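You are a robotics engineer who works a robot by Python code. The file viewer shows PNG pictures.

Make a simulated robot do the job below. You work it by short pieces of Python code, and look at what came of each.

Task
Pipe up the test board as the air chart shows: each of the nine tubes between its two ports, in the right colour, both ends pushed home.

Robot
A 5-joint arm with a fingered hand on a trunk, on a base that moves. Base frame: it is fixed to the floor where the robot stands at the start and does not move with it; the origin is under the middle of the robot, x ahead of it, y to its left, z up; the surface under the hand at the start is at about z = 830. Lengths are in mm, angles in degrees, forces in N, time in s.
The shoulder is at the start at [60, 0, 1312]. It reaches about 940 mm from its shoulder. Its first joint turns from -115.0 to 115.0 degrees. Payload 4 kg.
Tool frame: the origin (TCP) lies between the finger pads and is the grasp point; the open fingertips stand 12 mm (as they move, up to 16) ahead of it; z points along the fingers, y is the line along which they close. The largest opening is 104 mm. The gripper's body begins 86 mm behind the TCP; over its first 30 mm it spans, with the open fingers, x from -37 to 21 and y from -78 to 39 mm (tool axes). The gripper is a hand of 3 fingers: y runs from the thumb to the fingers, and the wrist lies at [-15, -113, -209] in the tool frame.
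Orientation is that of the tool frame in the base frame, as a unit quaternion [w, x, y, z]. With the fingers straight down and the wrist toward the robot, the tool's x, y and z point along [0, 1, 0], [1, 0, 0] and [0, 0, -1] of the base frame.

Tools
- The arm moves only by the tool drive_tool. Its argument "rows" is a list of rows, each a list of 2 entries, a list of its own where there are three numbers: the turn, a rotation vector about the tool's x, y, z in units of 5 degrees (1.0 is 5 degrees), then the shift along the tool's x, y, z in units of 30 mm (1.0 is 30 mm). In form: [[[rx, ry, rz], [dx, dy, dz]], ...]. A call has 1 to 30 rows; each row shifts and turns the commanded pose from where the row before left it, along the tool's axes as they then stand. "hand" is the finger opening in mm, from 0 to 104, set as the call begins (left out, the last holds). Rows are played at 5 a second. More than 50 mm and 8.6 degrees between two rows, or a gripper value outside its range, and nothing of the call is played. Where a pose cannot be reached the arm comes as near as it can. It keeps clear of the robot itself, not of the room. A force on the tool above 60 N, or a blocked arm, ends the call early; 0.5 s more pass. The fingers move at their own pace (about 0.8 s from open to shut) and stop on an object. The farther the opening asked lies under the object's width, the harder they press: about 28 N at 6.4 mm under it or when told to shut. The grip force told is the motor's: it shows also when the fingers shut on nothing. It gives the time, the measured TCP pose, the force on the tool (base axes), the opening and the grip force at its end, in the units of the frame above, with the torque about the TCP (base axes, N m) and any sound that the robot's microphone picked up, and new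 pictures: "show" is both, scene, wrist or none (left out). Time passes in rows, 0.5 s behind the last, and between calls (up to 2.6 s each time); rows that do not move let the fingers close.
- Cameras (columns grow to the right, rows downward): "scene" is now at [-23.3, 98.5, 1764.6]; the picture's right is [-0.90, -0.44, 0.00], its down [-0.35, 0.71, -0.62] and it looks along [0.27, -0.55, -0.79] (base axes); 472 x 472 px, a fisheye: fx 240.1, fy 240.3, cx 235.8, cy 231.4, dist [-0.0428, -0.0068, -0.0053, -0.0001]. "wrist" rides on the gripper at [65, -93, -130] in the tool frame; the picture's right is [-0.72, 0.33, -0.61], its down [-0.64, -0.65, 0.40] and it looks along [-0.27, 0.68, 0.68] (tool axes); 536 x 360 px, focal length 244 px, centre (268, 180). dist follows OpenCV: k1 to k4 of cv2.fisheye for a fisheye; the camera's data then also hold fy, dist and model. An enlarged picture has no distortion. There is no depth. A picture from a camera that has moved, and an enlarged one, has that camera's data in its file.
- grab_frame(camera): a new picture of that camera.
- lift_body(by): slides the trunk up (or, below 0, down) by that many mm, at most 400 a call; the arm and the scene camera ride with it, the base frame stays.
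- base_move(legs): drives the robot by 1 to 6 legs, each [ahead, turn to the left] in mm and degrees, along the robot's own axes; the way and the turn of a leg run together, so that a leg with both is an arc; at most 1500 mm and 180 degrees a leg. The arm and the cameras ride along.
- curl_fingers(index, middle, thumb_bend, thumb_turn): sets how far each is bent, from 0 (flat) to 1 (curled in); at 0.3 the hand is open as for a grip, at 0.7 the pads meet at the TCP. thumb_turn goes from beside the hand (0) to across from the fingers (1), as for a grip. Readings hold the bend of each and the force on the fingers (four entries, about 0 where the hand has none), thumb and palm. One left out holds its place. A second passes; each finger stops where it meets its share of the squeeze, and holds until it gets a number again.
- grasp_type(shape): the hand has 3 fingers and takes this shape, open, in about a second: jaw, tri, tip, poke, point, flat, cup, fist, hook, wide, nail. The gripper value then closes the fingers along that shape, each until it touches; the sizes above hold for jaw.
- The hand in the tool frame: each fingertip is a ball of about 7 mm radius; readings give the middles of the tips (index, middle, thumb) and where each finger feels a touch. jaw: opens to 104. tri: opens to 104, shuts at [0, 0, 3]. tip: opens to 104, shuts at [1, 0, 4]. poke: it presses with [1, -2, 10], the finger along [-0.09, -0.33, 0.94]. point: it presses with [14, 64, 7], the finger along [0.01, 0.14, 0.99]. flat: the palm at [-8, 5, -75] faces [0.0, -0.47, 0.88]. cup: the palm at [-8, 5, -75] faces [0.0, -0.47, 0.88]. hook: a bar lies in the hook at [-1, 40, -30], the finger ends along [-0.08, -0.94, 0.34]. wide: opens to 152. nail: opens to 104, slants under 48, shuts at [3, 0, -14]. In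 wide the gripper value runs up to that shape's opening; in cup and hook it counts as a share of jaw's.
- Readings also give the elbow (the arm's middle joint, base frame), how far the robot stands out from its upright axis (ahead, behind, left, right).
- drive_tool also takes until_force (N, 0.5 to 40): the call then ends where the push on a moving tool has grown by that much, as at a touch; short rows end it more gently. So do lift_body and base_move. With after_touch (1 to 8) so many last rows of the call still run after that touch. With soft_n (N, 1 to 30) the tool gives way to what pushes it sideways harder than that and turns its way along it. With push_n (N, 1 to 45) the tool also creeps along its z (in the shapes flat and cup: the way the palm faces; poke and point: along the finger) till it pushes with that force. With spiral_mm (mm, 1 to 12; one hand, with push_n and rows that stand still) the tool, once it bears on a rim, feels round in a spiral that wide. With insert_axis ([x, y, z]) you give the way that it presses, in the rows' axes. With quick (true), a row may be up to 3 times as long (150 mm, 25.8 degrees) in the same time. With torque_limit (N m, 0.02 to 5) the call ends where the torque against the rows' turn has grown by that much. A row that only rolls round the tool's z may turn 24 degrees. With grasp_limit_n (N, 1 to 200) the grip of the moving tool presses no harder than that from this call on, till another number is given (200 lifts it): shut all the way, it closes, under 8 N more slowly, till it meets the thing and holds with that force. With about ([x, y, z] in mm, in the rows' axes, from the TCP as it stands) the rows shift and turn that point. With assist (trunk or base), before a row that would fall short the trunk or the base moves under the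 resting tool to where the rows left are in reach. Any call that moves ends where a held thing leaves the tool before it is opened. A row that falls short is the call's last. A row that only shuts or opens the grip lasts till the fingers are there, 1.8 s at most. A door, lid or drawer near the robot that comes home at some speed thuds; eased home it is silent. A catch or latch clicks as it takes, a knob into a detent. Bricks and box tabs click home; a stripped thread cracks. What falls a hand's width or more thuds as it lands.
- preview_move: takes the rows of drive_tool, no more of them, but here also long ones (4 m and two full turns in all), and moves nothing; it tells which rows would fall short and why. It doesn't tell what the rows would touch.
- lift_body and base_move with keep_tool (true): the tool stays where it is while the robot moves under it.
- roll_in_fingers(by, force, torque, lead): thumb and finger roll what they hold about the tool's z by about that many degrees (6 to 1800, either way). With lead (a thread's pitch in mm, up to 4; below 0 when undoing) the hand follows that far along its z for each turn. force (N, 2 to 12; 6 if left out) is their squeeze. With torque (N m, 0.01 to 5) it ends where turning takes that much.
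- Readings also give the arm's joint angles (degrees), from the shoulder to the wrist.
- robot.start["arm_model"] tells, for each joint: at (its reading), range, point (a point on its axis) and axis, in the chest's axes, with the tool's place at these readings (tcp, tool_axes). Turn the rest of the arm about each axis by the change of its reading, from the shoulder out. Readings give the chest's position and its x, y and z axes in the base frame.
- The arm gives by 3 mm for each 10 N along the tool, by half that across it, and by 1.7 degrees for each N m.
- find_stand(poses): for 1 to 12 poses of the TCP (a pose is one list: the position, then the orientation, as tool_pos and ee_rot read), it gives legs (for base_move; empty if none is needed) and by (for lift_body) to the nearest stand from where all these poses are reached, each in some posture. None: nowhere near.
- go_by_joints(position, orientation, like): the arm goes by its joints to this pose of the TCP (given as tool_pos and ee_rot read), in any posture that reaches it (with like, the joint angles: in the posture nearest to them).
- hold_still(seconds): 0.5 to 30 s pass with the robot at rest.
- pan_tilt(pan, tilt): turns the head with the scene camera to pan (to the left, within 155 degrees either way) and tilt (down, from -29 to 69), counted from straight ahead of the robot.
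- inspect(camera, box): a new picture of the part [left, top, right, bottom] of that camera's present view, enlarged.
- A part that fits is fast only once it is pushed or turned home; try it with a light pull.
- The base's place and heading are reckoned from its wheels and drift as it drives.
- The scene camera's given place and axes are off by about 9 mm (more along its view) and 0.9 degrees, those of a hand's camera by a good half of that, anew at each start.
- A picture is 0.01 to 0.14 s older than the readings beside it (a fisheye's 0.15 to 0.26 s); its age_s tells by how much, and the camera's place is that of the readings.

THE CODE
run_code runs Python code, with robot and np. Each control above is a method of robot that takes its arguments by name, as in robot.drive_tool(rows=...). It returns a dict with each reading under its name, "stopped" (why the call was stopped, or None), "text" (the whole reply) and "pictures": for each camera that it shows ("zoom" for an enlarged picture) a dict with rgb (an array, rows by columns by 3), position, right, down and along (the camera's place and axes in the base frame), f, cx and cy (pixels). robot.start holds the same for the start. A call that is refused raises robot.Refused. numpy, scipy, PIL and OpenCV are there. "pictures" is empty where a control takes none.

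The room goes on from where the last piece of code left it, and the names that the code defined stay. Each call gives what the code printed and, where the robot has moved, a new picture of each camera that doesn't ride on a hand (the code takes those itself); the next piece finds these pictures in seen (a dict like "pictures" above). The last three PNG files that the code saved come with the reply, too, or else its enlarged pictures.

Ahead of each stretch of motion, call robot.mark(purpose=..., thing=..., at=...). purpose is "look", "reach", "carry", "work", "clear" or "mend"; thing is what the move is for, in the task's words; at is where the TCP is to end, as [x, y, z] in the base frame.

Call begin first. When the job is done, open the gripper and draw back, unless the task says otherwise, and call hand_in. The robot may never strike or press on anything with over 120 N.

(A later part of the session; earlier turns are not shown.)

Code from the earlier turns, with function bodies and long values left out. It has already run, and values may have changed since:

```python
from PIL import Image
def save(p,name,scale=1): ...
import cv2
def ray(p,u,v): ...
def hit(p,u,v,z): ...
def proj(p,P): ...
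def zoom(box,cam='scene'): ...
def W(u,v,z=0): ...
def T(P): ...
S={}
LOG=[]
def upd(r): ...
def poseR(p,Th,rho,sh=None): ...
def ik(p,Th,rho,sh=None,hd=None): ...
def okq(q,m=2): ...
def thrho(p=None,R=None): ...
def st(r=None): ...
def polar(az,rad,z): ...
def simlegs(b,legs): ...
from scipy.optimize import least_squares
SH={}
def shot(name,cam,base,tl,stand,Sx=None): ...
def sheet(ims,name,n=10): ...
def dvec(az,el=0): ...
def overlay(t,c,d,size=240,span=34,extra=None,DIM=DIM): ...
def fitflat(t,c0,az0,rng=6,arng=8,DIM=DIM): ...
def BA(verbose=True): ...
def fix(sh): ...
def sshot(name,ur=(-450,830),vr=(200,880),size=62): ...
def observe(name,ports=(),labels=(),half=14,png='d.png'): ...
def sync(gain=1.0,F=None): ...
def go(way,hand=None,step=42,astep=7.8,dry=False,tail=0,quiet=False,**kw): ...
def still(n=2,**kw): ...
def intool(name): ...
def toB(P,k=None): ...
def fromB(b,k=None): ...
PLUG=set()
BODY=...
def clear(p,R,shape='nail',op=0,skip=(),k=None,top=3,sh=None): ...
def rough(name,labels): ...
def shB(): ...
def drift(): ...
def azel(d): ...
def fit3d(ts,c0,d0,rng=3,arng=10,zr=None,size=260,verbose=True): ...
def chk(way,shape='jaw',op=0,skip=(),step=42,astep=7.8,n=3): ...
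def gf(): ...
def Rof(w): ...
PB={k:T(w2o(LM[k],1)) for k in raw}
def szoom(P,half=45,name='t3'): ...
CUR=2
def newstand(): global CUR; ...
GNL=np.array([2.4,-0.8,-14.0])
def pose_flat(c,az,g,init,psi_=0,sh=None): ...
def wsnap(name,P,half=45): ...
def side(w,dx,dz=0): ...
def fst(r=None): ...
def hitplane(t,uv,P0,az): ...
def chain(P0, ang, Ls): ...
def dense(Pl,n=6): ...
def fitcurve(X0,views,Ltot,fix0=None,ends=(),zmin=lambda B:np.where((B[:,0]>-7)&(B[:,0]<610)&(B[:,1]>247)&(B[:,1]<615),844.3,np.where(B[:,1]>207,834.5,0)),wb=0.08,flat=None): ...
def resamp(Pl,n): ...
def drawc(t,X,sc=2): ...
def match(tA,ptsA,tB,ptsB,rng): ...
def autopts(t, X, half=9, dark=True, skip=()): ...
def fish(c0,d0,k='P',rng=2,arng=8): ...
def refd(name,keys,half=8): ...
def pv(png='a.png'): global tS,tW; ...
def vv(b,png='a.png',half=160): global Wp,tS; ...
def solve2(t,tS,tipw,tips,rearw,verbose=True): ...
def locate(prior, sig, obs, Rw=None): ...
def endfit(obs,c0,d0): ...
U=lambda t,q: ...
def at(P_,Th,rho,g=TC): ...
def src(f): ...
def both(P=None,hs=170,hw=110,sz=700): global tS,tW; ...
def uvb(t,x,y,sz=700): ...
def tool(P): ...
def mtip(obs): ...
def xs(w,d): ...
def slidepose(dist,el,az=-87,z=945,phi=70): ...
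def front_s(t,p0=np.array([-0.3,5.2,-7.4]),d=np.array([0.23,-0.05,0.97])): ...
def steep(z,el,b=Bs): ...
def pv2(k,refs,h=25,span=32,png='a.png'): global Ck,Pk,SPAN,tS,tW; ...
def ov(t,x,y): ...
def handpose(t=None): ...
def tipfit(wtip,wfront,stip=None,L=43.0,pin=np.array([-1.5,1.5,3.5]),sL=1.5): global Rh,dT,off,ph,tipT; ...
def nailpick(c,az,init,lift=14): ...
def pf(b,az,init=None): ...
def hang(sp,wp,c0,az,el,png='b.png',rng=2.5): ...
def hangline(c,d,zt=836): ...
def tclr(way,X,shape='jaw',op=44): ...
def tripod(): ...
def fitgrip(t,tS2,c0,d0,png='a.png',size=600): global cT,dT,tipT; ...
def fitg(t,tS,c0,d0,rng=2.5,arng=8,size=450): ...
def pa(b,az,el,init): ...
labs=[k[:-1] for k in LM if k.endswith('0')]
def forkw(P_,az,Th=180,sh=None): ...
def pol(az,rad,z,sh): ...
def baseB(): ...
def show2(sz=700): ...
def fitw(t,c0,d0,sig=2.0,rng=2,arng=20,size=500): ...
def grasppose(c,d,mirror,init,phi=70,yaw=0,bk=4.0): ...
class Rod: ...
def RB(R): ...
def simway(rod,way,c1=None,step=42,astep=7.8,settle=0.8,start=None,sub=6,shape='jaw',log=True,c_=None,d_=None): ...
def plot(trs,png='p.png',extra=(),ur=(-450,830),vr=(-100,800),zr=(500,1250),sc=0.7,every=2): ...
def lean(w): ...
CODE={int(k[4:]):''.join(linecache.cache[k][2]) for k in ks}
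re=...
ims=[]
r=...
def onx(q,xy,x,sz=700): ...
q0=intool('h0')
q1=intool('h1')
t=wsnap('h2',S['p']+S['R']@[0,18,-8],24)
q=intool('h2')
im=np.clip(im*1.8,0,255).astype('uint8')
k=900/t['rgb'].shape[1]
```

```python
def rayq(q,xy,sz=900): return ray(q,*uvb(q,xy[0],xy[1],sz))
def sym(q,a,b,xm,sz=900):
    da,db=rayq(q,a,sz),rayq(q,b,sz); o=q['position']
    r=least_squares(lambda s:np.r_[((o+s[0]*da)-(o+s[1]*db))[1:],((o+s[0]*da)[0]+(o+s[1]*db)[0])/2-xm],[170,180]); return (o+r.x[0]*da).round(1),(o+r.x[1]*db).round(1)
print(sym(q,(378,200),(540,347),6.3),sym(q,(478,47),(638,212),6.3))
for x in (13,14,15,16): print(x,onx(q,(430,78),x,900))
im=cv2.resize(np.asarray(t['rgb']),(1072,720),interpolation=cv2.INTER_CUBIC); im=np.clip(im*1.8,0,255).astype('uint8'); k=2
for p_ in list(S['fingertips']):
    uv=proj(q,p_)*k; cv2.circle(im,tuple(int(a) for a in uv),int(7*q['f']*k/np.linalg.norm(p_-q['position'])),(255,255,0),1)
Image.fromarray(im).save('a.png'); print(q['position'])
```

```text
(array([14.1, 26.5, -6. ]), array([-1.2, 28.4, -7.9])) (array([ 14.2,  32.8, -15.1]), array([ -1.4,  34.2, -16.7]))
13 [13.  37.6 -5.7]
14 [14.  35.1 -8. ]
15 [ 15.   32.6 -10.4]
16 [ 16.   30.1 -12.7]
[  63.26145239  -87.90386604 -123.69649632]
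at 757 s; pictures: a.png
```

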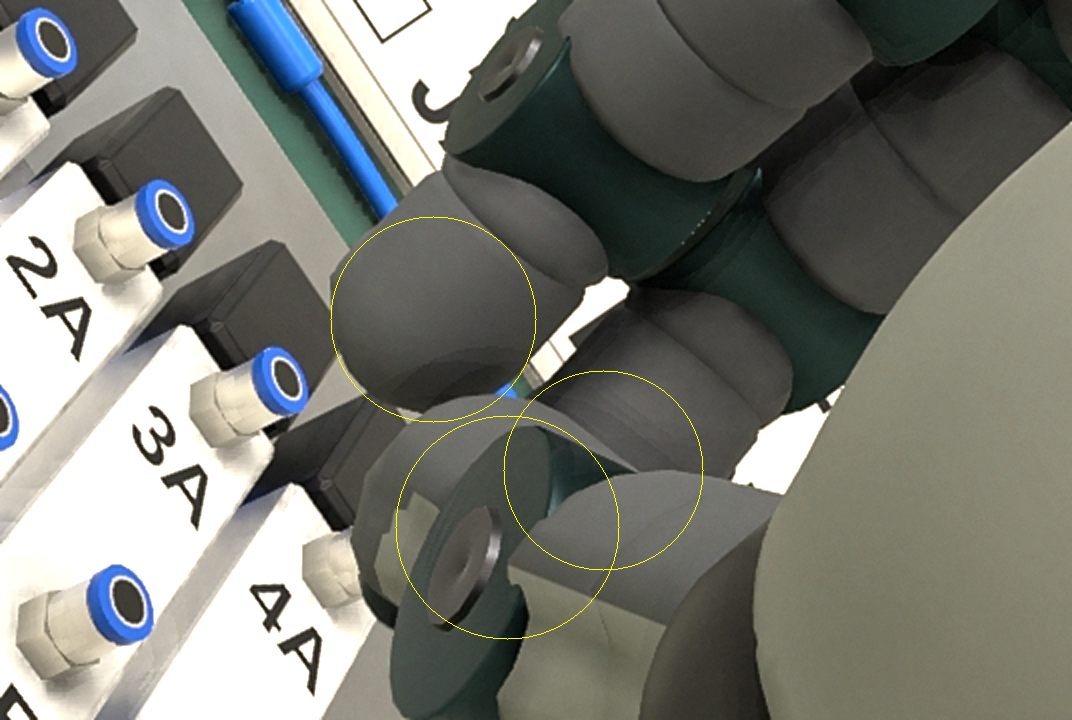

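```python
b=robot.grab_frame(camera='scene')['pictures']['scene']; shot('k9','scene',b,[],CUR); SH['k9']['tiles'].append(zoom([220,270,360,410])); tS=fix(SH['k9'])['tiles'][-1]
for xy in ((157,105),(161,120),(178,170),(212,235),(250,295),(280,330)): print(xy,toB(hit(tS,xy[0]/1.5,xy[1]/1.5,5)).round())
print(baseB(),toB(S['sh']).round())
for i in (288,289,291,292,294):
    if i in CODE: print('#####',i); print(CODE[i][:1500])
print(BODY); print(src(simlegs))
```

```text
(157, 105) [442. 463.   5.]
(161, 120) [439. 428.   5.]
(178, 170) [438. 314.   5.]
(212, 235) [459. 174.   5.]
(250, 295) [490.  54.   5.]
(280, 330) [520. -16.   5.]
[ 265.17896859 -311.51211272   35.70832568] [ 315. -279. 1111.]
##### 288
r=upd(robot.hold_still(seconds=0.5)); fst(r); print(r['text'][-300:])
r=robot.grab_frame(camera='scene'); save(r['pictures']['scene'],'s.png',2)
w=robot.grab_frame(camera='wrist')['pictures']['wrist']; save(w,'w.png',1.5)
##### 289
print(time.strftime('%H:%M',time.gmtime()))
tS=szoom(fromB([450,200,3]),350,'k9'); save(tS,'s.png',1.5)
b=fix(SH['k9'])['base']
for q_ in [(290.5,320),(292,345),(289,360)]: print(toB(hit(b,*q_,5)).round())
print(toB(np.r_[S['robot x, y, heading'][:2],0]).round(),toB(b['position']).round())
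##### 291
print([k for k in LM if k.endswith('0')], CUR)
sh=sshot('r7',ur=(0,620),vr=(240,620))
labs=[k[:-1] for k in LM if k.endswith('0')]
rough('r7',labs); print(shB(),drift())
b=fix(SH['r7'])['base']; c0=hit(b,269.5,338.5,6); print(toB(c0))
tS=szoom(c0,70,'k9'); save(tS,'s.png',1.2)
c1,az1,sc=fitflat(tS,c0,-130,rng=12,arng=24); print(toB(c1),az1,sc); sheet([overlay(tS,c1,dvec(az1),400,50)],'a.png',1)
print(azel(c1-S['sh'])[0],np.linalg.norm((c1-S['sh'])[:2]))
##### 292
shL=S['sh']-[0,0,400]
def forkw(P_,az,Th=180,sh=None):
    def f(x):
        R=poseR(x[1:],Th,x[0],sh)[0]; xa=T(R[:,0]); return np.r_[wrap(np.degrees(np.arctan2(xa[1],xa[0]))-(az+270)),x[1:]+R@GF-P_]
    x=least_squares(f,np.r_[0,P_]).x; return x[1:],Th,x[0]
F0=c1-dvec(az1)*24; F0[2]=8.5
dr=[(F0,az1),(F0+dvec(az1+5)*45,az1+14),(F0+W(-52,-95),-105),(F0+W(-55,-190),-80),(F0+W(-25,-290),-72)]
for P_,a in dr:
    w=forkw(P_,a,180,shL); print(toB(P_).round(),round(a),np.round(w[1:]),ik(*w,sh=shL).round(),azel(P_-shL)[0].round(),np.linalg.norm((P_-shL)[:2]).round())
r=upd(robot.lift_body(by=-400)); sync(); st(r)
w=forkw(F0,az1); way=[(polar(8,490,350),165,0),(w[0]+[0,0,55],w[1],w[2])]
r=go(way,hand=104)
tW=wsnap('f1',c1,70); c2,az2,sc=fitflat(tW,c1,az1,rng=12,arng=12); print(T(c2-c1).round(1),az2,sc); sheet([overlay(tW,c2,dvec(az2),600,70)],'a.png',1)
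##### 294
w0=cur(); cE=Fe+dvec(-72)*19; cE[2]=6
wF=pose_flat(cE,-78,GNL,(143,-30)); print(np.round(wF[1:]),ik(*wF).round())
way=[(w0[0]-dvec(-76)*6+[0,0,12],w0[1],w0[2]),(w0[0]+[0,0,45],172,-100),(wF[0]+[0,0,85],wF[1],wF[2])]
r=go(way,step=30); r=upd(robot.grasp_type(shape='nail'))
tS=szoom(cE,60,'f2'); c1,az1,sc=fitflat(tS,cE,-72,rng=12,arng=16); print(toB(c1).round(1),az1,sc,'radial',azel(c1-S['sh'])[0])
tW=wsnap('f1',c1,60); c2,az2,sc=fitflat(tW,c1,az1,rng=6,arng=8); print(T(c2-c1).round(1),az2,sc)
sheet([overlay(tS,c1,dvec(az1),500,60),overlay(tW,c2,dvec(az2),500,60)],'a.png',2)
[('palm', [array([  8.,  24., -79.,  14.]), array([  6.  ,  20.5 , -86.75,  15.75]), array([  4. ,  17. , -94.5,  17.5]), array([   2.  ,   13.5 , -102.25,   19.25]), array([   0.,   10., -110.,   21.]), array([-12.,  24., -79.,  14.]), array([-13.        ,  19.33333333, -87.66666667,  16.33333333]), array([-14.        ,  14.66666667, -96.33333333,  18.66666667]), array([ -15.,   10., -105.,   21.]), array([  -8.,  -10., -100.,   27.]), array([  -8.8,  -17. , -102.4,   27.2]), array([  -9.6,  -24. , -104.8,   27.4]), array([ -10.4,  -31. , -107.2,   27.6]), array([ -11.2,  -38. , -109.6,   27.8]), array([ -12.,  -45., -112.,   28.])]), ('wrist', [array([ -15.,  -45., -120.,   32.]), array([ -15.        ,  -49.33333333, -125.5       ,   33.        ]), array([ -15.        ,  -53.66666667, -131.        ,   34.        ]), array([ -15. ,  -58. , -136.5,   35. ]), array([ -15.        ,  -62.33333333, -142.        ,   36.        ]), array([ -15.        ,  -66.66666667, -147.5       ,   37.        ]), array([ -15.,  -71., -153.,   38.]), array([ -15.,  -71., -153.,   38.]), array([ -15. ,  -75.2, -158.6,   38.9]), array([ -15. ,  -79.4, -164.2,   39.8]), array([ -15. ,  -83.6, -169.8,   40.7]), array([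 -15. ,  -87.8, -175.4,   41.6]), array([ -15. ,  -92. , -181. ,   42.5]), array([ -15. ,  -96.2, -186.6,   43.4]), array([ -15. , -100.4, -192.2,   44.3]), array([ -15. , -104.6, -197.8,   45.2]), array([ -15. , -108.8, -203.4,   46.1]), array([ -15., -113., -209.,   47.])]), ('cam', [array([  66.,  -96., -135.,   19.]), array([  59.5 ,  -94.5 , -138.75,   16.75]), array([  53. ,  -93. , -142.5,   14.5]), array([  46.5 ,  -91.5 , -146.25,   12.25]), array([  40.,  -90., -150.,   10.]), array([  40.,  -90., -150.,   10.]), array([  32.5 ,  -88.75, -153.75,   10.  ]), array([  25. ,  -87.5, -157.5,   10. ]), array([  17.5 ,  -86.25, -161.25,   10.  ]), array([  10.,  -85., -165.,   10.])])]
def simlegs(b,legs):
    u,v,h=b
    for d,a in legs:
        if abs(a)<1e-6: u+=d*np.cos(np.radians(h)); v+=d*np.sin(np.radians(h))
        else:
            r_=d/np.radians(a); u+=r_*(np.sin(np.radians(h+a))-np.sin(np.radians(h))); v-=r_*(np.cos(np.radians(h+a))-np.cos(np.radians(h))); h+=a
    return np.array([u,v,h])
at 757 s; pictures: 2091_zoom.png
```

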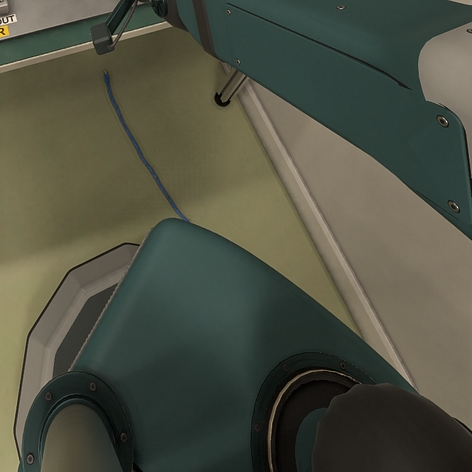

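```python
print([i for i in CODE if "shape='tri'" in CODE[i]],[i for i in CODE if "shape='tip'" in CODE[i]],[i for i in CODE if "shape='hook'" in CODE[i]])
z=robot.inspect(camera='wrist',box=[195,45,335,180])['pictures']['zoom']; save(z,'a.png',2.2)
z=robot.inspect(camera='scene',box=[80,195,160,310])['pictures']['zoom']; save(z,'s.png',2.0)
```

```text
[] [17] []
at 757 s; pictures: a.png, s.png
```

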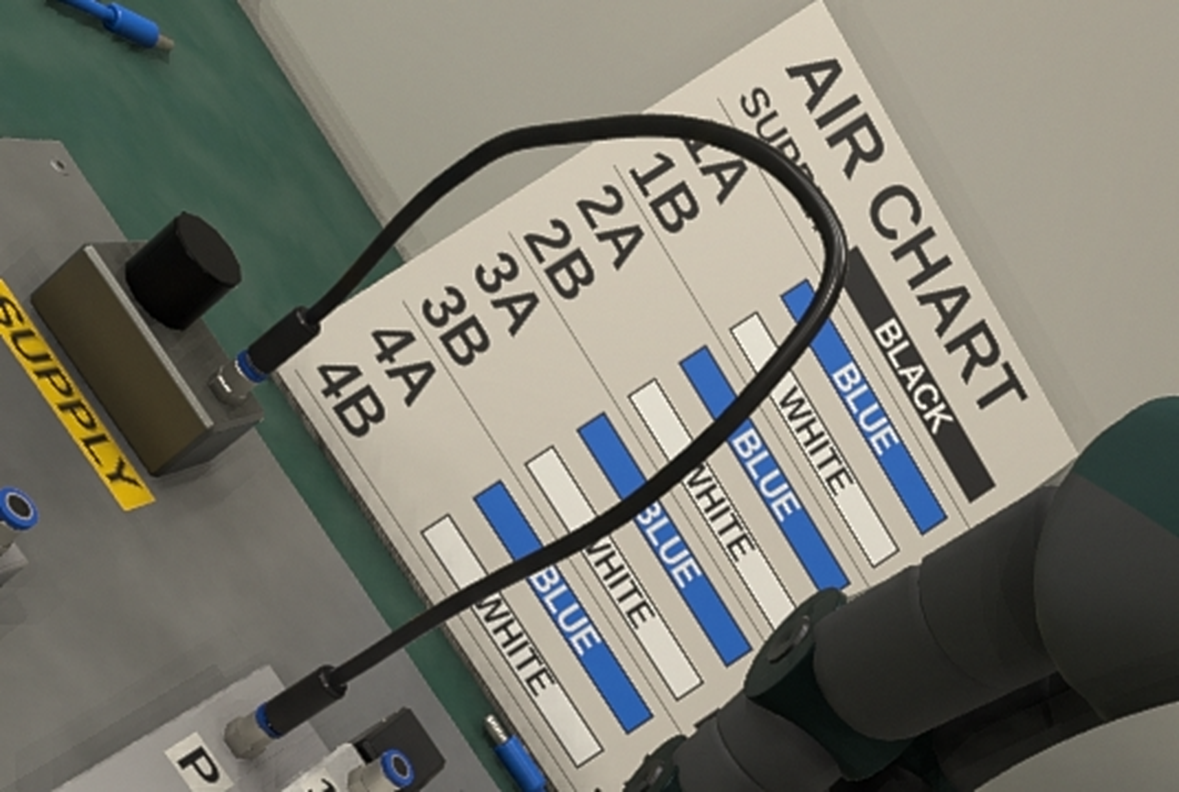

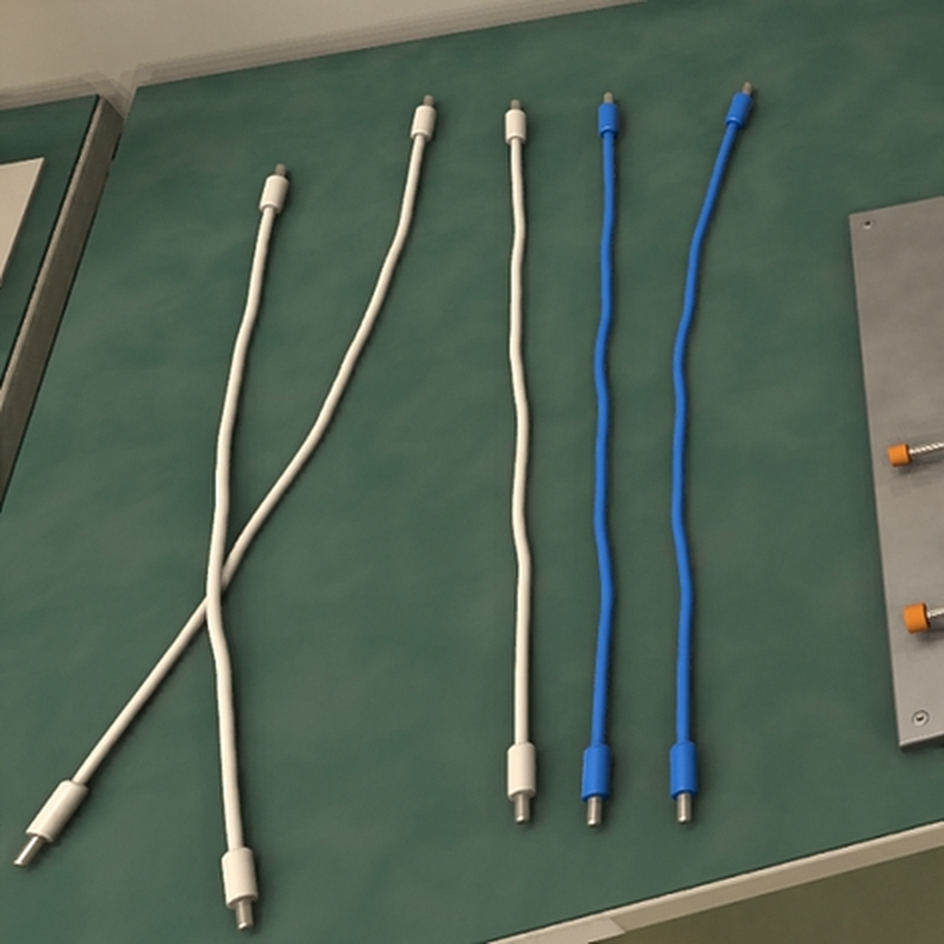

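```python
for i in sorted(CODE):
    s=CODE[i]
    if 'robot.mark' in s and 120<i<200: print(i,re.findall(r"purpose='(\w+)',thing='([^']*)'",s))
last=None
for L in LOG:
    if 340<L['clock']<392:
        th,rh,_=thrho(L['p'],L['R']) if False else (0,0,0)
        print(L['clock'],T(L['p']).round(),[np.round(azel(L['R'][:,i])).tolist() for i in (0,2)],L['fingertips'].tolist(),L['finger forces'][[0,1,4]].tolist())
```

```text
129 [('carry', 'black tube')]
132 [('work', 'black tube')]
136 [('clear', 'black tube')]
138 [('work', 'black tube')]
141 [('clear', 'black tube')]
146 [('reach', 'black tube')]
153 [('reach', 'black tube free end')]
156 [('mend', 'black tube')]
157 [('reach', 'black tube free end')]
160 [('carry', 'black tube')]
164 [('work', 'black tube')]
168 [('mend', 'black tube free end')]
177 [('carry', 'black tube')]
180 [('work', 'black tube')]
183 [('mend', 'black tube free end')]
189 [('reach', 'black tube free end')]
191 [('mend', 'black tube free end')]
193 [('reach', 'black tube')]
195 [('reach', 'black tube free end')]
343.3 [-29. 117. 731.] [[149.0, 7.0], [-132.0, -56.0]] [[6.3, 9.5, 4.3], [-11.4, 19.4, 6.1], [-0.6, -11.9, 1.6]] [3.5, 3.6, 0.0]
344.4 [-30. 117. 731.] [[149.0, 7.0], [-132.0, -56.0]] [[6.3, 9.5, 4.3], [-11.1, 9.6, 3.8], [1.3, -10.5, 3.8]] [0.1, 0.1, 0.0]
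347.4 [-30. 117. 731.] [[149.0, 7.0], [-132.0, -56.0]] [[6.3, 8.3, 4.5], [-11.1, 9.6, 3.8], [1.3, -10.5, 3.8]] [0.0, 0.0, 0.0]
348.4 [-30. 117. 731.] [[149.0, 7.0], [-132.0, -56.0]] [[6.2, 29.4, 3.7], [-11.1, 28.9, 4.3], [-1.1, -29.8, 2.5]] [0.0, 0.0, 0.0]
349.1 [-19. 114. 724.] [[149.0, 6.0], [-130.0, -56.0]] [[5.5, 20.1, 3.8], [-10.6, 22.2, 3.5], [-0.3, -22.0, 2.7]] [0.0, 0.1, 0.1]
350.0 [-20. 114. 724.] [[149.0, 6.0], [-129.0, -56.0]] [[6.2, 7.3, 4.0], [-11.6, 7.6, 3.9], [-0.4, -15.9, 2.1]] [0.0, 0.0, 0.1]
351.3 [-20. 114. 724.] [[149.0, 6.0], [-129.0, -56.0]] [[4.3, 6.0, 2.4], [-11.9, 6.9, 4.5], [0.4, -11.2, 4.5]] [3.6, 6.6, 9.0]
353.6 [-20. 114. 724.] [[149.0, 6.0], [-129.0, -56.0]] [[4.3, 6.0, 2.4], [-12.5, 5.3, 3.6], [0.1, -11.9, 4.4]] [3.6, 6.4, 9.0]
357.9 [141. 556. 935.] [[165.0, 18.0], [144.0, -71.0]] [[4.9, 5.0, 2.7], [-12.5, 5.3, 3.6], [-0.8, -12.4, 4.5]] [4.0, 7.2, 8.8]
363.5 [140. 557. 925.] [[168.0, 13.0], [156.0, -77.0]] [[5.2, 3.3, 2.2], [-12.5, 5.3, 3.6], [-0.8, -12.4, 4.5]] [4.0, 7.9, 9.3]
367.3 [142. 556. 918.] [[168.0, 13.0], [155.0, -77.0]] [[5.9, 4.1, 1.7], [-12.5, 6.5, 3.4], [-0.8, -12.4, 4.5]] [4.2, 7.8, 9.6]
368.6 [141. 557. 914.] [[168.0, 13.0], [155.0, -77.0]] [[5.9, 4.1, 1.7], [-12.5, 6.5, 3.4], [-0.8, -12.4, 4.5]] [5.2, 8.5, 10.2]
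370.1 [141. 558. 910.] [[168.0, 13.0], [154.0, -76.0]] [[5.9, 4.1, 1.7], [-12.5, 6.5, 3.4], [-0.8, -12.4, 4.5]] [6.5, 9.0, 10.8]
371.6 [141. 558. 902.] [[168.0, 13.0], [154.0, -76.0]] [[5.9, 4.1, 1.7], [-11.7, 3.9, 2.2], [0.0, -11.9, 4.6]] [6.9, 9.6, 11.4]
373.2 [141. 557. 907.] [[168.0, 13.0], [156.0, -77.0]] [[5.0, 7.8, 3.2], [-11.6, 5.1, 3.4], [0.8, -9.6, 3.5]] [6.2, 10.2, 16.2]
374.2 [141. 558. 908.] [[168.0, 13.0], [156.0, -77.0]] [[5.8, 24.1, 4.6], [-11.6, 24.2, 4.1], [0.1, -25.4, 2.5]] [0.0, 0.0, 0.0]
376.0 [172. 551. 925.] [[166.0, 13.0], [153.0, -77.0]] [[5.8, 24.1, 4.6], [-11.6, 24.2, 4.1], [-0.9, -24.6, 3.6]] [0.1, 0.0, 0.0]
376.7 [141. 559. 918.] [[170.0, 11.0], [160.0, -79.0]] [[5.8, 24.1, 4.6], [-11.6, 24.2, 4.1], [-0.9, -24.6, 3.6]] [0.0, 0.0, 0.0]
378.0 [139. 555. 918.] [[170.0, 11.0], [160.0, -79.0]] [[7.2, 5.8, 3.4], [-10.0, 10.9, 5.7], [2.1, -4.8, 3.5]] [2.8, 9.7, 18.5]
379.0 [141. 555. 918.] [[170.0, 11.0], [158.0, -79.0]] [[5.5, 2.1, 3.8], [-11.4, 9.6, 5.8], [2.2, -4.9, 3.2]] [2.7, 11.5, 24.1]
379.8 [139. 557. 916.] [[170.0, 11.0], [158.0, -79.0]] [[5.5, 2.1, 3.8], [-11.4, 9.6, 5.8], [2.1, -4.3, 2.4]] [3.1, 11.8, 25.3]
380.9 [141. 556. 907.] [[170.0, 11.0], [158.0, -79.0]] [[5.4, 11.0, 4.2], [-11.2, 8.1, 4.3], [2.1, -6.9, 2.2]] [0.9, 11.9, 20.7]
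382.1 [141. 559. 903.] [[170.0, 11.0], [159.0, -79.0]] [[5.4, 21.8, 4.1], [-11.3, 22.0, 3.6], [0.6, -23.2, 2.6]] [0.1, 0.0, 0.0]
383.1 [146. 556. 932.] [[170.0, 11.0], [159.0, -79.0]] [[5.4, 21.8, 4.1], [-11.3, 22.0, 3.6], [-0.4, -22.8, 2.1]] [0.1, 0.0, 0.0]
385.7 [146. 556. 932.] [[170.0, 11.0], [159.0, -79.0]] [[8.1, 5.6, 5.1], [-11.0, -0.5, 3.8], [0.1, -12.3, 4.0]] [0.2, 0.1, 0.6]
386.7 [144. 555. 931.] [[170.0, 11.0], [159.0, -79.0]] [[6.3, 4.0, 4.5], [-11.5, -0.3, 3.2], [0.0, -11.0, 4.4]] [1.3, 0.1, 2.5]
387.9 [146. 557. 930.] [[170.0, 11.0], [158.0, -79.0]] [[6.3, 4.0, 4.5], [-11.5, -0.3, 3.2], [0.0, -11.0, 4.4]] [3.7, 0.1, 4.5]
388.7 [145. 556. 924.] [[170.0, 11.0], [157.0, -78.0]] [[5.1, 3.9, 4.9], [-11.5, -0.3, 3.2], [0.0, -11.0, 4.4]] [7.1, 0.1, 5.8]
389.6 [146. 557. 924.] [[170.0, 11.0], [155.0, -78.0]] [[6.0, 4.3, 4.1], [-11.5, -0.3, 3.2], [0.0, -11.0, 4.4]] [11.4, 0.0, 9.5]
390.4 [146. 557. 923.] [[170.0, 11.0], [154.0, -78.0]] [[6.5, 4.3, 3.9], [-11.5, -0.3, 3.2], [0.0, -11.0, 4.4]] [14.0, 0.1, 12.5]
391.2 [146. 555. 908.] [[170.0, 11.0], [160.0, -79.0]] [[6.0, 22.0, 3.8], [-11.0, 22.7, 3.2], [0.2, -24.7, 2.8]] [0.0, 0.0, 0.0]
at 757 s; pictures: none, as the robot has not moved
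```

```python
b0=baseB(); tgt=np.array([15,-285,45.])
def f(x): return (simlegs(b0,[[x[0],x[1]],[x[2],x[3]]])-tgt)*[1,1,3]
q_=least_squares(lambda x:np.r_[f(x),0.02*(x[0]-x[2])],[-130,-70,-130,80]); legs=[[round(q_.x[0]),round(q_.x[1])],[round(q_.x[2]),round(q_.x[3])]]; print(legs,simlegs(b0,legs),simlegs(b0,legs[:1]))
legs=[[0,-38],[-252,0],[0,47]]; print(simlegs(b0,legs)); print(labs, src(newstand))
```

```text
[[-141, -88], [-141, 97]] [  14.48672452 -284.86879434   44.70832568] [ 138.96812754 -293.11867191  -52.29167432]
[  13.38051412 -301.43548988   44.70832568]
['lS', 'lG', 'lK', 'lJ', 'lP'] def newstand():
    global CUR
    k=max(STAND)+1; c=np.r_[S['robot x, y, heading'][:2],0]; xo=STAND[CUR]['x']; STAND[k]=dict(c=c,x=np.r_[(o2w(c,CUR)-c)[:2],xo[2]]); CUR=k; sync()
at 757 s; pictures: none, as the robot has not moved
```

```python
q_=least_squares(lambda x:(simlegs(b0,[[-50,x[0]],[x[1],0],[-50,x[2]]])-tgt)*[1,1,3],[-50,-170,60]); legs=[[-50,round(q_.x[0])],[round(q_.x[1]),0],[-50,round(q_.x[2])]]; print(legs,simlegs(b0,legs))
robot.mark(purpose='mend',thing='blue tube on the floor',at=[float(x) for x in fromB([528,-30,20])])
r=upd(robot.base_move(legs=legs)); print(r['stopped']); newstand()
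sh=sshot('r9',ur=(0,620),vr=(240,620)); rough('r9',labs); print(shB(),baseB())
b=fix(SH['r9'])['base']; save(b,'s.png',2)
```

```text
[[-50, -52], [-163, 0], [-50, 61]] [  14.90069955 -285.63235651   44.70832568]
None
miss lG None
miss lK None
miss lP [72.7 20.   0.7]
rough [-1.82  4.89  0.3 ] res 0.3
[  60.17741019 -238.81598547 1110.69402   ] [  14.04026646 -279.25181519   43.50863995]
at 764 s; pictures: scene, s.png
```

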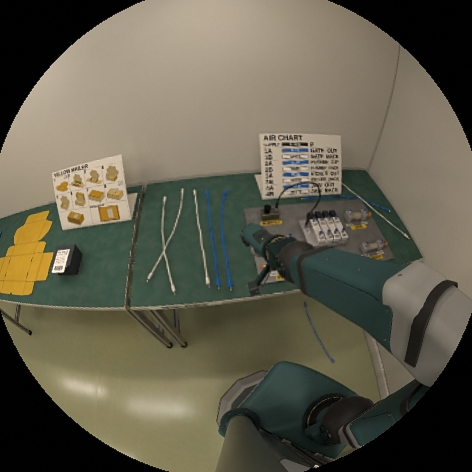

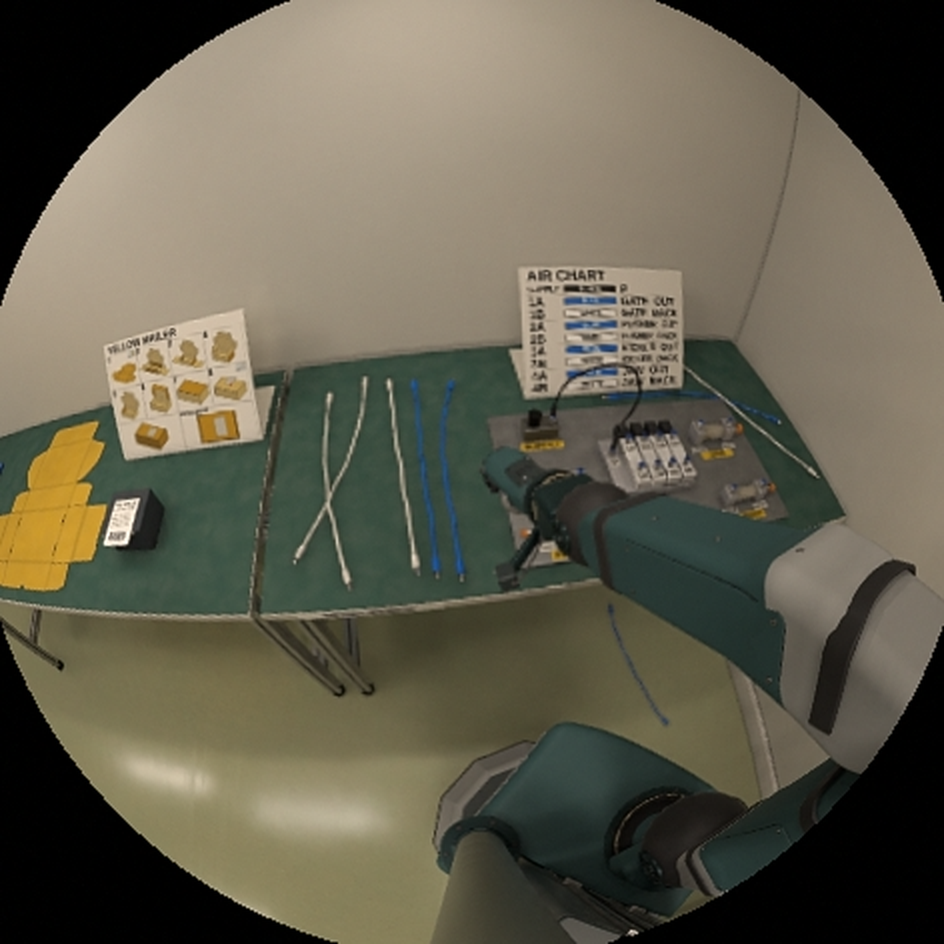

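```python
observe('r9',ports=[k for k in PB if k not in PLUG],labels=['lS','lJ']); BA(); print(shB(),baseB(),drift())
b=fix(SH['r9'])['base']; c0=hit(b,332,360,6); print(toB(c0))
tS=szoom(c0,70,'k9'); c1,az1,sc=fitflat(tS,c0,-62,rng=15,arng=20); print(toB(c1),az1,sc); sheet([overlay(tS,c1,dvec(az1),500,60)],'a.png',1)
print(azel(c1-S['sh'])[0],np.linalg.norm((c1-S['sh'])[:2]))
```

```text
r9 {'1A': [0.2, 0.0], '2A': [0.1, 0.2], '3A': [0.0, 0.2], '4A': [-0.1, 0.1], '1B': [0.2, 0.1], '2B': [0.2, 0.2], '3B': [0.1, 0.3], '4B': [0.0, 0.2], 'GO': [-0.7, -0.5], 'JO': [1.2, 0.3], 'JB': [1.6, 0.7], 'PO': [-0.7, -0.4], 'PB': [-0.8, -0.3], 'lS': [0.1, -0.0], 'lJ': [-0.1, -0.0]}
scene [-11.33  -2.84 -13.13  -0.18  -0.23  -0.37] [0.74 0.76 0.99 0.04 0.05 0.05]
wrist [-1.49  0.73  9.2   0.1  -0.15 -0.33] [0.54 0.44 0.39 0.07 0.07 0.06]
{'valve': np.float64(900.8), 'lcyl': np.float64(886.0), 'rcyl': np.float64(893.9), 'board': np.float64(841.4), 'slv': np.float64(837.4), 'P': np.float64(876.8), 'SUPPLY': np.float64(892.5)} [0.7 0.6 0.5 0.5 0.7 0.5 0.5]
{1: [13.79, -15.31, 0.99], 2: [3.78, -15.03, 1.52], 3: [-4.53, -8.59, 2.51], 4: [6.62, -16.28, 1.84], 5: [0.0, -0.0, 0.0], 6: [4.43, -14.13, 2.56], 7: [0.0, 0.0, 0.0], 8: [13.96, -25.17, 3.9], 9: [-2.17, -11.79, 4.24]}
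{'s2': (0.43, 1.29), 's1': (0.21, 0.52), 'w2': (0.25, 0.76), 'w0': (0.24, 0.34), 'w3': (0.27, 0.45), 'w4': (0.29, 0.49), 's3': (0.22, 0.44), 'w21': (0.25, 0.44), 's7': (0.19, 0.51), 's9': (0.12, 0.26), 's6': (0.13, 0.39), 'r8': (0.35, 0.85), 'r9': (0.35, 0.79)}
[  60.99984929 -238.58353442 1110.69402   ] [  14.88503194 -279.04482429   43.54026549] 3.24026549161548
[524.03805558 -23.68123312   6.        ]
[527.55149125 -29.25816588   6.        ] -69.03565799727406 1.1742327316080818
20.923836578718937 511.3585283659018
at 764 s; pictures: d.png, a.png
```

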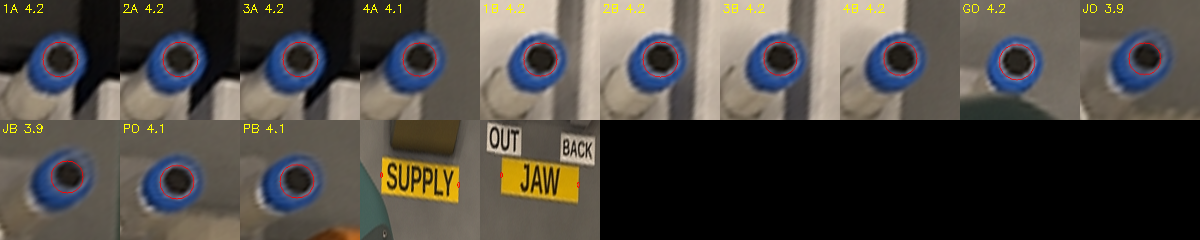

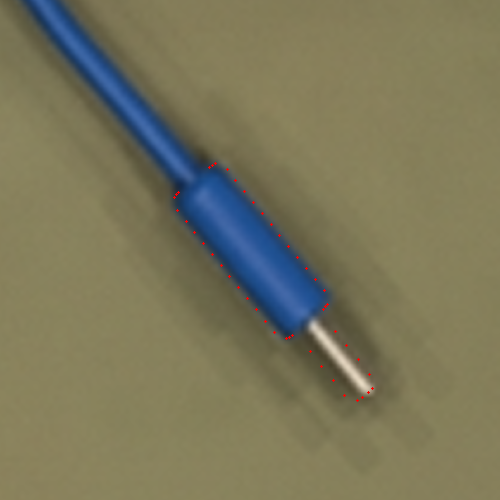

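```python
shL=S['sh']-[0,0,350]
wF=pose_flat(c1,az1,GNL,(143,0),sh=shL); print(np.round(wF[1:]),ik(*wF,sh=shL).round())
up=[(fromB([535,-15,90]),135,-30),(fromB([520,30,330]),122,-60),(fromB([450,80,700]),112,-75),(fromB([290,200,940]),112,-76),(fromB([60,265,960]),112,-76),(fromB([-75,290,955]),112,-76),(fromB([-62,420,930]),115,-70),(fromB([-55,505,895]),122,-55)]
for w in up:
    R_=poseR(*w,sh=shL)[0]; q_=ik(*w,sh=shL); print(toB(w[0]).round(),None if q_ is None else q_.round(),okq(q_),np.round(azel(R_[:,0])),clear(w[0],R_,'nail',12,top=2))
way=[(polar(55,490,1000),135,-8),(fromB([520,-30,780]),143,0)]; chk(way)
w=(fromB([525,-30,430]),143,0); print(ik(*w,sh=shL).round(),ik(*way[-1]).round())
```

```text
[143.  -2.] [ 21. 128.  33. -18.  -2.]
[535. -15.  90.] [ 18. 106.  70. -40. -30.] True [135. -21.] [('index-PB', 268.6), ('index-wallR', 268.7)]
[520.  30. 330.] [ 11.  71. 113. -62. -60.] True [162. -47.] [('index-PO', 222.0), ('index-PB', 222.6)]
[450.  80. 700.] [  1.   7. 142. -37. -75.] True [-176.  -64.] [('index-table', 94.0), ('palm-board', 154.1)]
[290. 200. 940.] [-22. -18. 121.   9. -76.] False [-151.  -64.] [('index-board', 98.2), ('index-table', 103.8)]
[ 60. 265. 960.] [-50. -17. 117.  12. -76.] False [-123.  -64.] [('index-KB', 78.4), ('index-kicker', 92.8)]
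[-75. 290. 955.] [-64. -10. 111.  10. -76.] True [-109.  -64.] [('thumb-kicker', 105.2), ('index-table', 118.8)]
[-62. 420. 930.] [-59.  13.  88.  14. -70.] True [-121.  -58.] [('thumb-gate', 73.8), ('cam-kicker', 87.8)]
[-55. 505. 895.] [-57.  33.  60.  29. -55.] True [-136.  -44.] [('thumb-gate', 60.2), ('thumb-board', 60.5)]
19 rows; least [(126.9, 'index-table', 12), (128.1, 'index-table', 13), (133.0, 'index-table', 11)] IK bad [] q end [ 21.  45. 121. -23.   0.]
[ 21.  45. 120. -22.   0.] [ 21.  45. 121. -23.   0.]
at 764 s; pictures: none, as the robot has not moved
```

```python
up=[(fromB([535,-15,90]),135,-30),(fromB([520,30,330]),125,-60),(fromB([460,90,700]),120,-72),(fromB([310,220,925]),122,-72),(fromB([60,285,940]),122,-72),(fromB([-75,310,940]),120,-72),(fromB([-62,430,920]),120,-66),(fromB([-55,505,890]),124,-52)]
for w in up: q_=ik(*w,sh=shL); print(q_.round(),okq(q_),clear(w[0],poseR(*w,sh=shL)[0],'nail',12,top=1))
robot.mark(purpose='mend',thing='blue tube on the floor',at=[float(x) for x in wF[0]])
r=upd(robot.grasp_type(shape='nail'))
r=go([(polar(55,490,1000),135,-8),(fromB([520,-30,700]),143,0)],hand=26,step=48)
r=upd(robot.lift_body(by=-350)); sync(); st(r)
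r=go([(wF[0]+[0,0,70],wF[1],wF[2])],step=48)
tW=wsnap('f1',c1,60); c2,az2,sc=fitflat(tW,c1,az1,rng=12,arng=12); print(T(c2-c1).round(1),az2,sc); sheet([overlay(tW,c2,dvec(az2),600,70)],'a.png',1)
```

```text
[ 18. 106.  70. -40. -30.] True [('index-PB', 268.6)]
[ 11.  69. 113. -57. -60.] True [('index-PO', 221.4)]
[  1.   6. 135. -22. -72.] True [('palm-table', 78.5)]
[-21. -10. 111.  21. -72.] True [('index-board', 81.5)]
[-50. -10. 108.  23. -72.] True [('index-KB', 53.6)]
[-63.  -3. 103.  20. -72.] True [('thumb-kicker', 91.5)]
[-59.  17.  81.  22. -66.] True [('thumb-gate', 66.5)]
[-57.  34.  58.  32. -52.] True [('thumb-board', 57.0)]
t 768.6 uvz [534.2 -50.1 700.5] Th 143.2 rho 0.1 off 0.05 F [-0.8  0.1  0.4] gap 26.2 grip 0.0 sh [  65. -232. 1111.] hd 40.3 q [ 20.8  58.3 114.4 -29.4   0.2] None
  err [-1.  -0.2  0.4] 0.31 deg ff [0.1 0.  0.1 0.1 0.1 0. ] 
t 773.5 uvz [534.  -48.9 352.4] Th 143.1 rho 0.1 off -0.20 F [ 0.1  0.  -0.3] gap 26.2 grip 0.1 sh [  65. -232.  764.] hd 40.3 q [ 20.9  58.4 114.3 -29.6   0. ] None
t 775.7 uvz [544.6 -51.6  60.7] Th 142.9 rho -2.3 off -0.14 F [ 0.4  0.1 -1.2] gap 26.2 grip 0.0 sh [  65. -232.  764.] hd 40.3 q [ 21.4 109.2  62.  -28.4  -2.4] None
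  err [ 0.8 -0.4 -0.4] 0.15 deg ff [0.  0.1 0.  0.1 0.1 0. ] 
[0.9 0.2 0. ] -66.14450240942965 1.2359815844642597
at 776 s; pictures: scene, a.png
```

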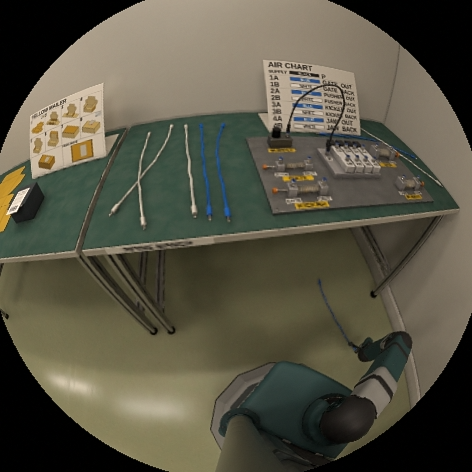

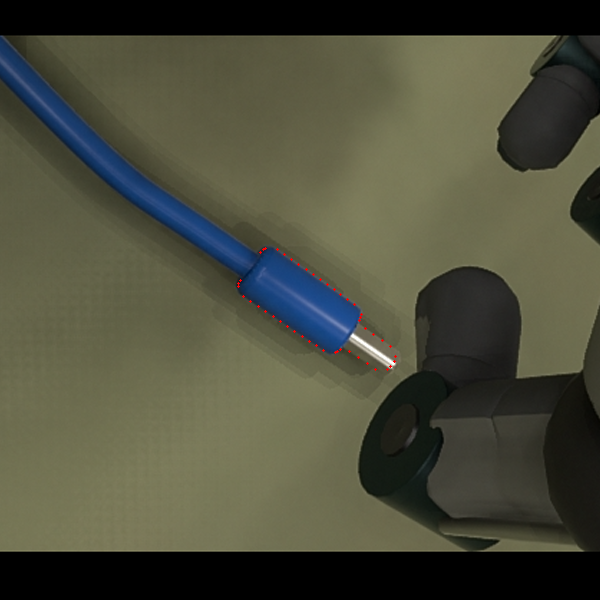

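```python
robot.mark(purpose='mend',thing='blue tube from the floor',at=[float(x) for x in up[-1][0]])
wF=nailpick(c2,az2,wF[1:],lift=10)
assert S['finger_gap']>3
r=go(up,step=66,astep=10,quick=True); fst(r)
if not r['stopped']:
    r=still(2,hand=50,grasp_limit_n=200)
vv([-40,330,830],'c.png',300)
```

```text
press [ 0.4 -0.7  1.8] [ 0.2 -0.4  1. ]
t 779.4 bend [0.75, 0.96, 0.5, 1.0] tips [[4.2, 8.6, -14.0], [-9.5, -4.0, -52.2], [2.2, -12.3, -15.4]] ff [7.1, 0.0, 4.9, 0.1] gap 8.1 grip 6.6 ([[3.5, 6.6, -12.7], None, [2.5, -6.6, -14.2]], None)
[1.2 0.3 2.5]
t 780.2 bend [0.75, 1.0, 0.5, 1.0] tips [[2.8, 9.3, -13.4], [-8.4, -3.5, -58.8], [2.5, -13.4, -15.0]] ff [5.8, 0.0, 5.8, 0.0] gap 6.2 grip 7.4 ([[2.8, 4.6, -13.2], None, [1.6, -6.9, -14.8]], None)
[-0.7 -0.2  0.5] None
t 786.6 uvz [ -4.3 518.  894.5] Th 124.2 rho -51.9 off -0.15 F [-1.2  0.7 -0.5] gap 6.1 grip 6.7 sh [  65. -231.  764.] hd 40.3 q [-56.3  33.9  57.1  33.2 -52. ] None
  err [4.8 0.4 5. ] 0.48 deg ff [5.6 0.  0.  0.  5.9 0. ] [[3.0, 4.1, -14.5], None, [3.9, -6.9, -15.0]]
t 786.6 bend [0.75, 1.0, 0.5, 1.0] tips [[4.3, 9.2, -13.6], [-9.0, -2.4, -59.5], [3.3, -12.9, -14.7]] ff [5.6, 0.0, 5.9, 0.0] gap 6.1 grip 6.7 ([[3.0, 4.1, -14.5], None, [3.9, -6.9, -15.0]], None)
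t 788.2 uvz [ -4.6 518.5 895.3] Th 123.8 rho -52.0 off 0.04 F [-0.5  0.1 -0.4] gap 50.3 grip 0.0 sh [  65. -231.  764.] hd 40.3 q [-56.3  33.8  57.4  32.5 -52.1] None
  meanF [ 0.2 -0.1 -0.1] ff [0.  0.  0.  0.  0.1 0. ] tips [[0.5, 31.7, -11.8], [-9.9, -4.2, -48.4], [0.7, -32.5, -13.5]]
at 790 s; pictures: scene, c.png
```

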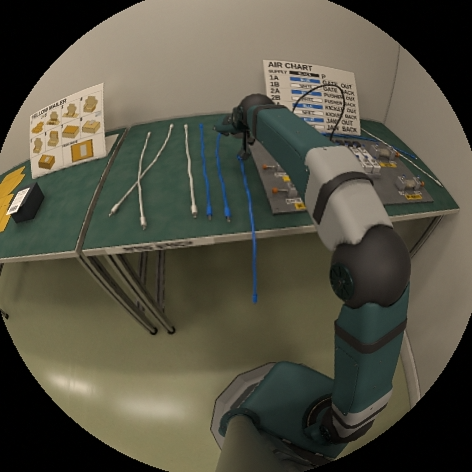

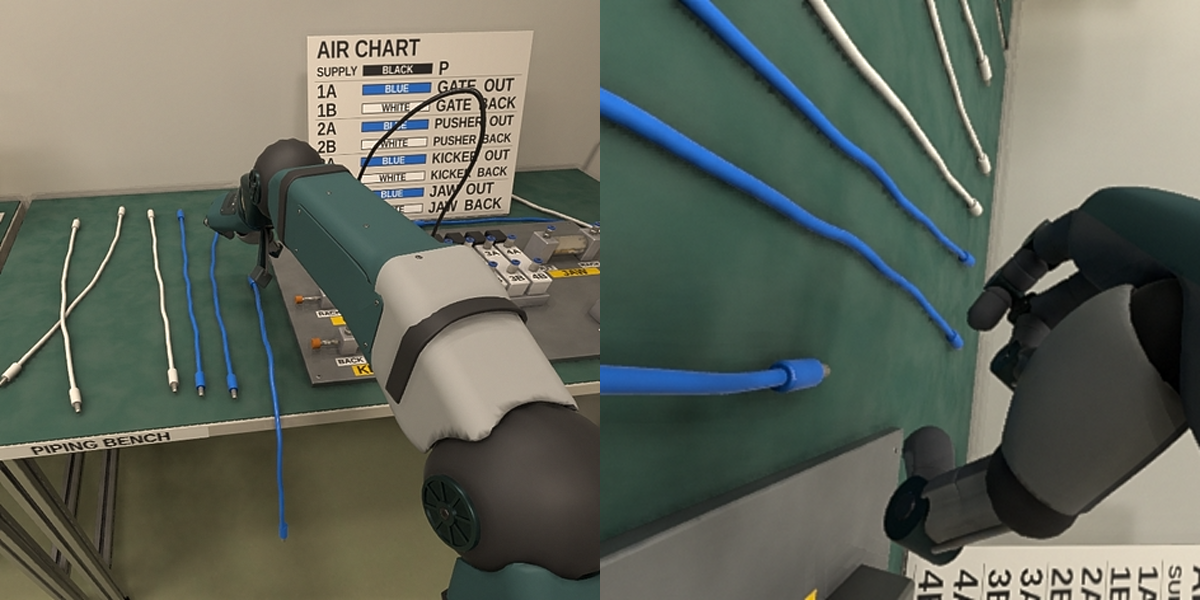

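```python
c0=fromB([-40,110,690]); tA=szoom(c0,70,'k11')
robot.mark(purpose='clear',thing='blue tube',at=[float(x) for x in S['p']+[0,0,350]])
r=upd(robot.lift_body(by=350)); sync(); st(r)
tB=szoom(c0,70,'k12')
sheet([cv2.resize(np.asarray(t_['rgb']),(700,700),interpolation=cv2.INTER_CUBIC) for t_ in (tA,tB)],'a.png',2)
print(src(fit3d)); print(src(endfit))
```

```text
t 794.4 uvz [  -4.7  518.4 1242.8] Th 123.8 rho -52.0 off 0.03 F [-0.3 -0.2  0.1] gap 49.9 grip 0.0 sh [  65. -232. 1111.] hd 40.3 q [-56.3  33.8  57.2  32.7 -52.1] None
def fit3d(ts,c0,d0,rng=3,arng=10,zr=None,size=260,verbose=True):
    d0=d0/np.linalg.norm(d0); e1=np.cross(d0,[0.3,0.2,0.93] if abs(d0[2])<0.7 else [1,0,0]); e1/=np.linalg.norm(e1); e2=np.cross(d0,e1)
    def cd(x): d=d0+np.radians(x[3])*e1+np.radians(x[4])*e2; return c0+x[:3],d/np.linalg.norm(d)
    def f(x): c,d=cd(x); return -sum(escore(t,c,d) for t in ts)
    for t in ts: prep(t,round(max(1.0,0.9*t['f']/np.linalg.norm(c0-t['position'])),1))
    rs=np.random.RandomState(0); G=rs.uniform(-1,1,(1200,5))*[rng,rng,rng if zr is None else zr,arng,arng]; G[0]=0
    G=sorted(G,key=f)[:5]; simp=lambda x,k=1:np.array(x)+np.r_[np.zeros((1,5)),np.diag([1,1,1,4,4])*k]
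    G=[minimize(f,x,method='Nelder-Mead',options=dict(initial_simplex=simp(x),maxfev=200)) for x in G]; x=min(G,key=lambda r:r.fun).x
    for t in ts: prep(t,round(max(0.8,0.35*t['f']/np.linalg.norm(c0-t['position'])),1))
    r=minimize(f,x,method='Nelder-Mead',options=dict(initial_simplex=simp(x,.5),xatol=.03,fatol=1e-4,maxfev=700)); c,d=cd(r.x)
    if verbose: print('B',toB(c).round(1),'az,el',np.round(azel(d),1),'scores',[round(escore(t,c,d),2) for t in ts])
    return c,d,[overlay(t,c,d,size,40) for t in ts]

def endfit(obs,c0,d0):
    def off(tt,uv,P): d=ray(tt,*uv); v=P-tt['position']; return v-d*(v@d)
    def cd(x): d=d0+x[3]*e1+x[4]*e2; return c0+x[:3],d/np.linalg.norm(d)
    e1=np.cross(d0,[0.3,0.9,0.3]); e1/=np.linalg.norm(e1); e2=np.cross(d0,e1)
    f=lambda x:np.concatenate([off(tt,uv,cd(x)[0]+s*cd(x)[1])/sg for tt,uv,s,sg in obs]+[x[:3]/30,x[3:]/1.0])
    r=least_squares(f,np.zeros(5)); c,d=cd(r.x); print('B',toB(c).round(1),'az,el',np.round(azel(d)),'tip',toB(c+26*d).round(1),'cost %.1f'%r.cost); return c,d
at 794 s; pictures: scene, a.png
```

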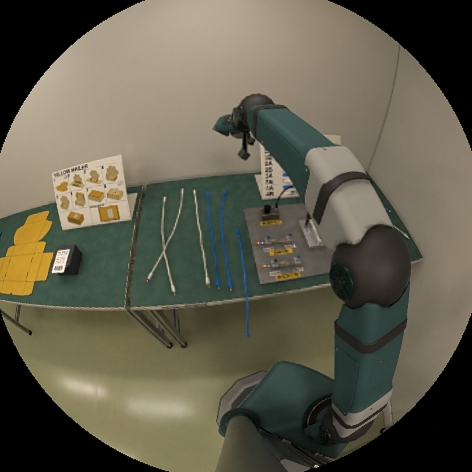

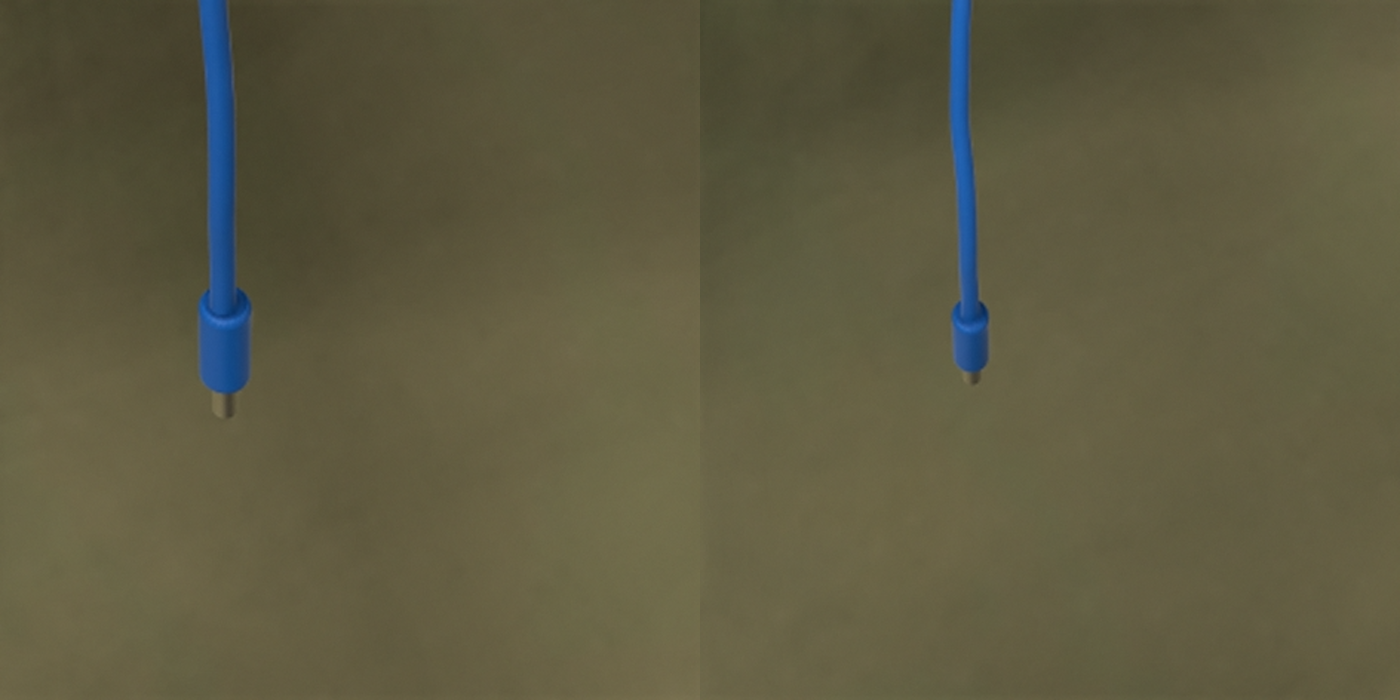

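```python
obs=[(tA,uvb(tA,224,413),26,1),(tA,uvb(tA,224,303),-12.7,1),(tB,uvb(tB,272,380),26,1),(tB,uvb(tB,270,315),-12.7,1)]
c,d=endfit(obs,c0,dvec(-90,-75)); cH,dH,ims=fit3d([tA,tB],c,d,rng=3,arng=8,size=350); sheet(ims,'a.png',2)
wG=grasppose(cH,dH,False,(155,30),phi=70,bk=1); print(toB(wG[0]).round(),np.round(wG[1:]),ik(*wG).round(),clear(wG[0],Rof(wG),'jaw',30))
XH=hangline(cH,dH)
way=[(fromB([20,300,1080]),135,-20),(fromB([30,110,880]),150,10),(side(wG,50)[0]+W(0,-15,35),wG[1],wG[2]),side(wG,48)]
chk(way,'jaw',44); tclr(way,XH)
```

```text
B [-64.7 113.6 688.6] az,el [-90. -75.] tip [-64.4 106.9 663.5] cost 0.4
B [-64.3 114.4 686.9] az,el [-85.7 -77.6] scores [np.float64(1.06), np.float64(0.97)]
[-66. 113. 693.] [151.  34.] [-61.  57. 133. -40.  34.] [('palm-table', 44.3), ('palm-board', 96.6), ('palm-kicker', 146.2)]
20 rows; least [(53.3, 'index-table', 15), (57.8, 'index-table', 16), (59.0, 'index-table', 14)] IK bad [13, 14, 15, 16] q end [-55.  60. 136. -45.  34.]
tube clearance [(40.4, 'index', 50), (40.7, 'index', 49), (41.8, 'index', 48)] of 53
at 794 s; pictures: a.png
```

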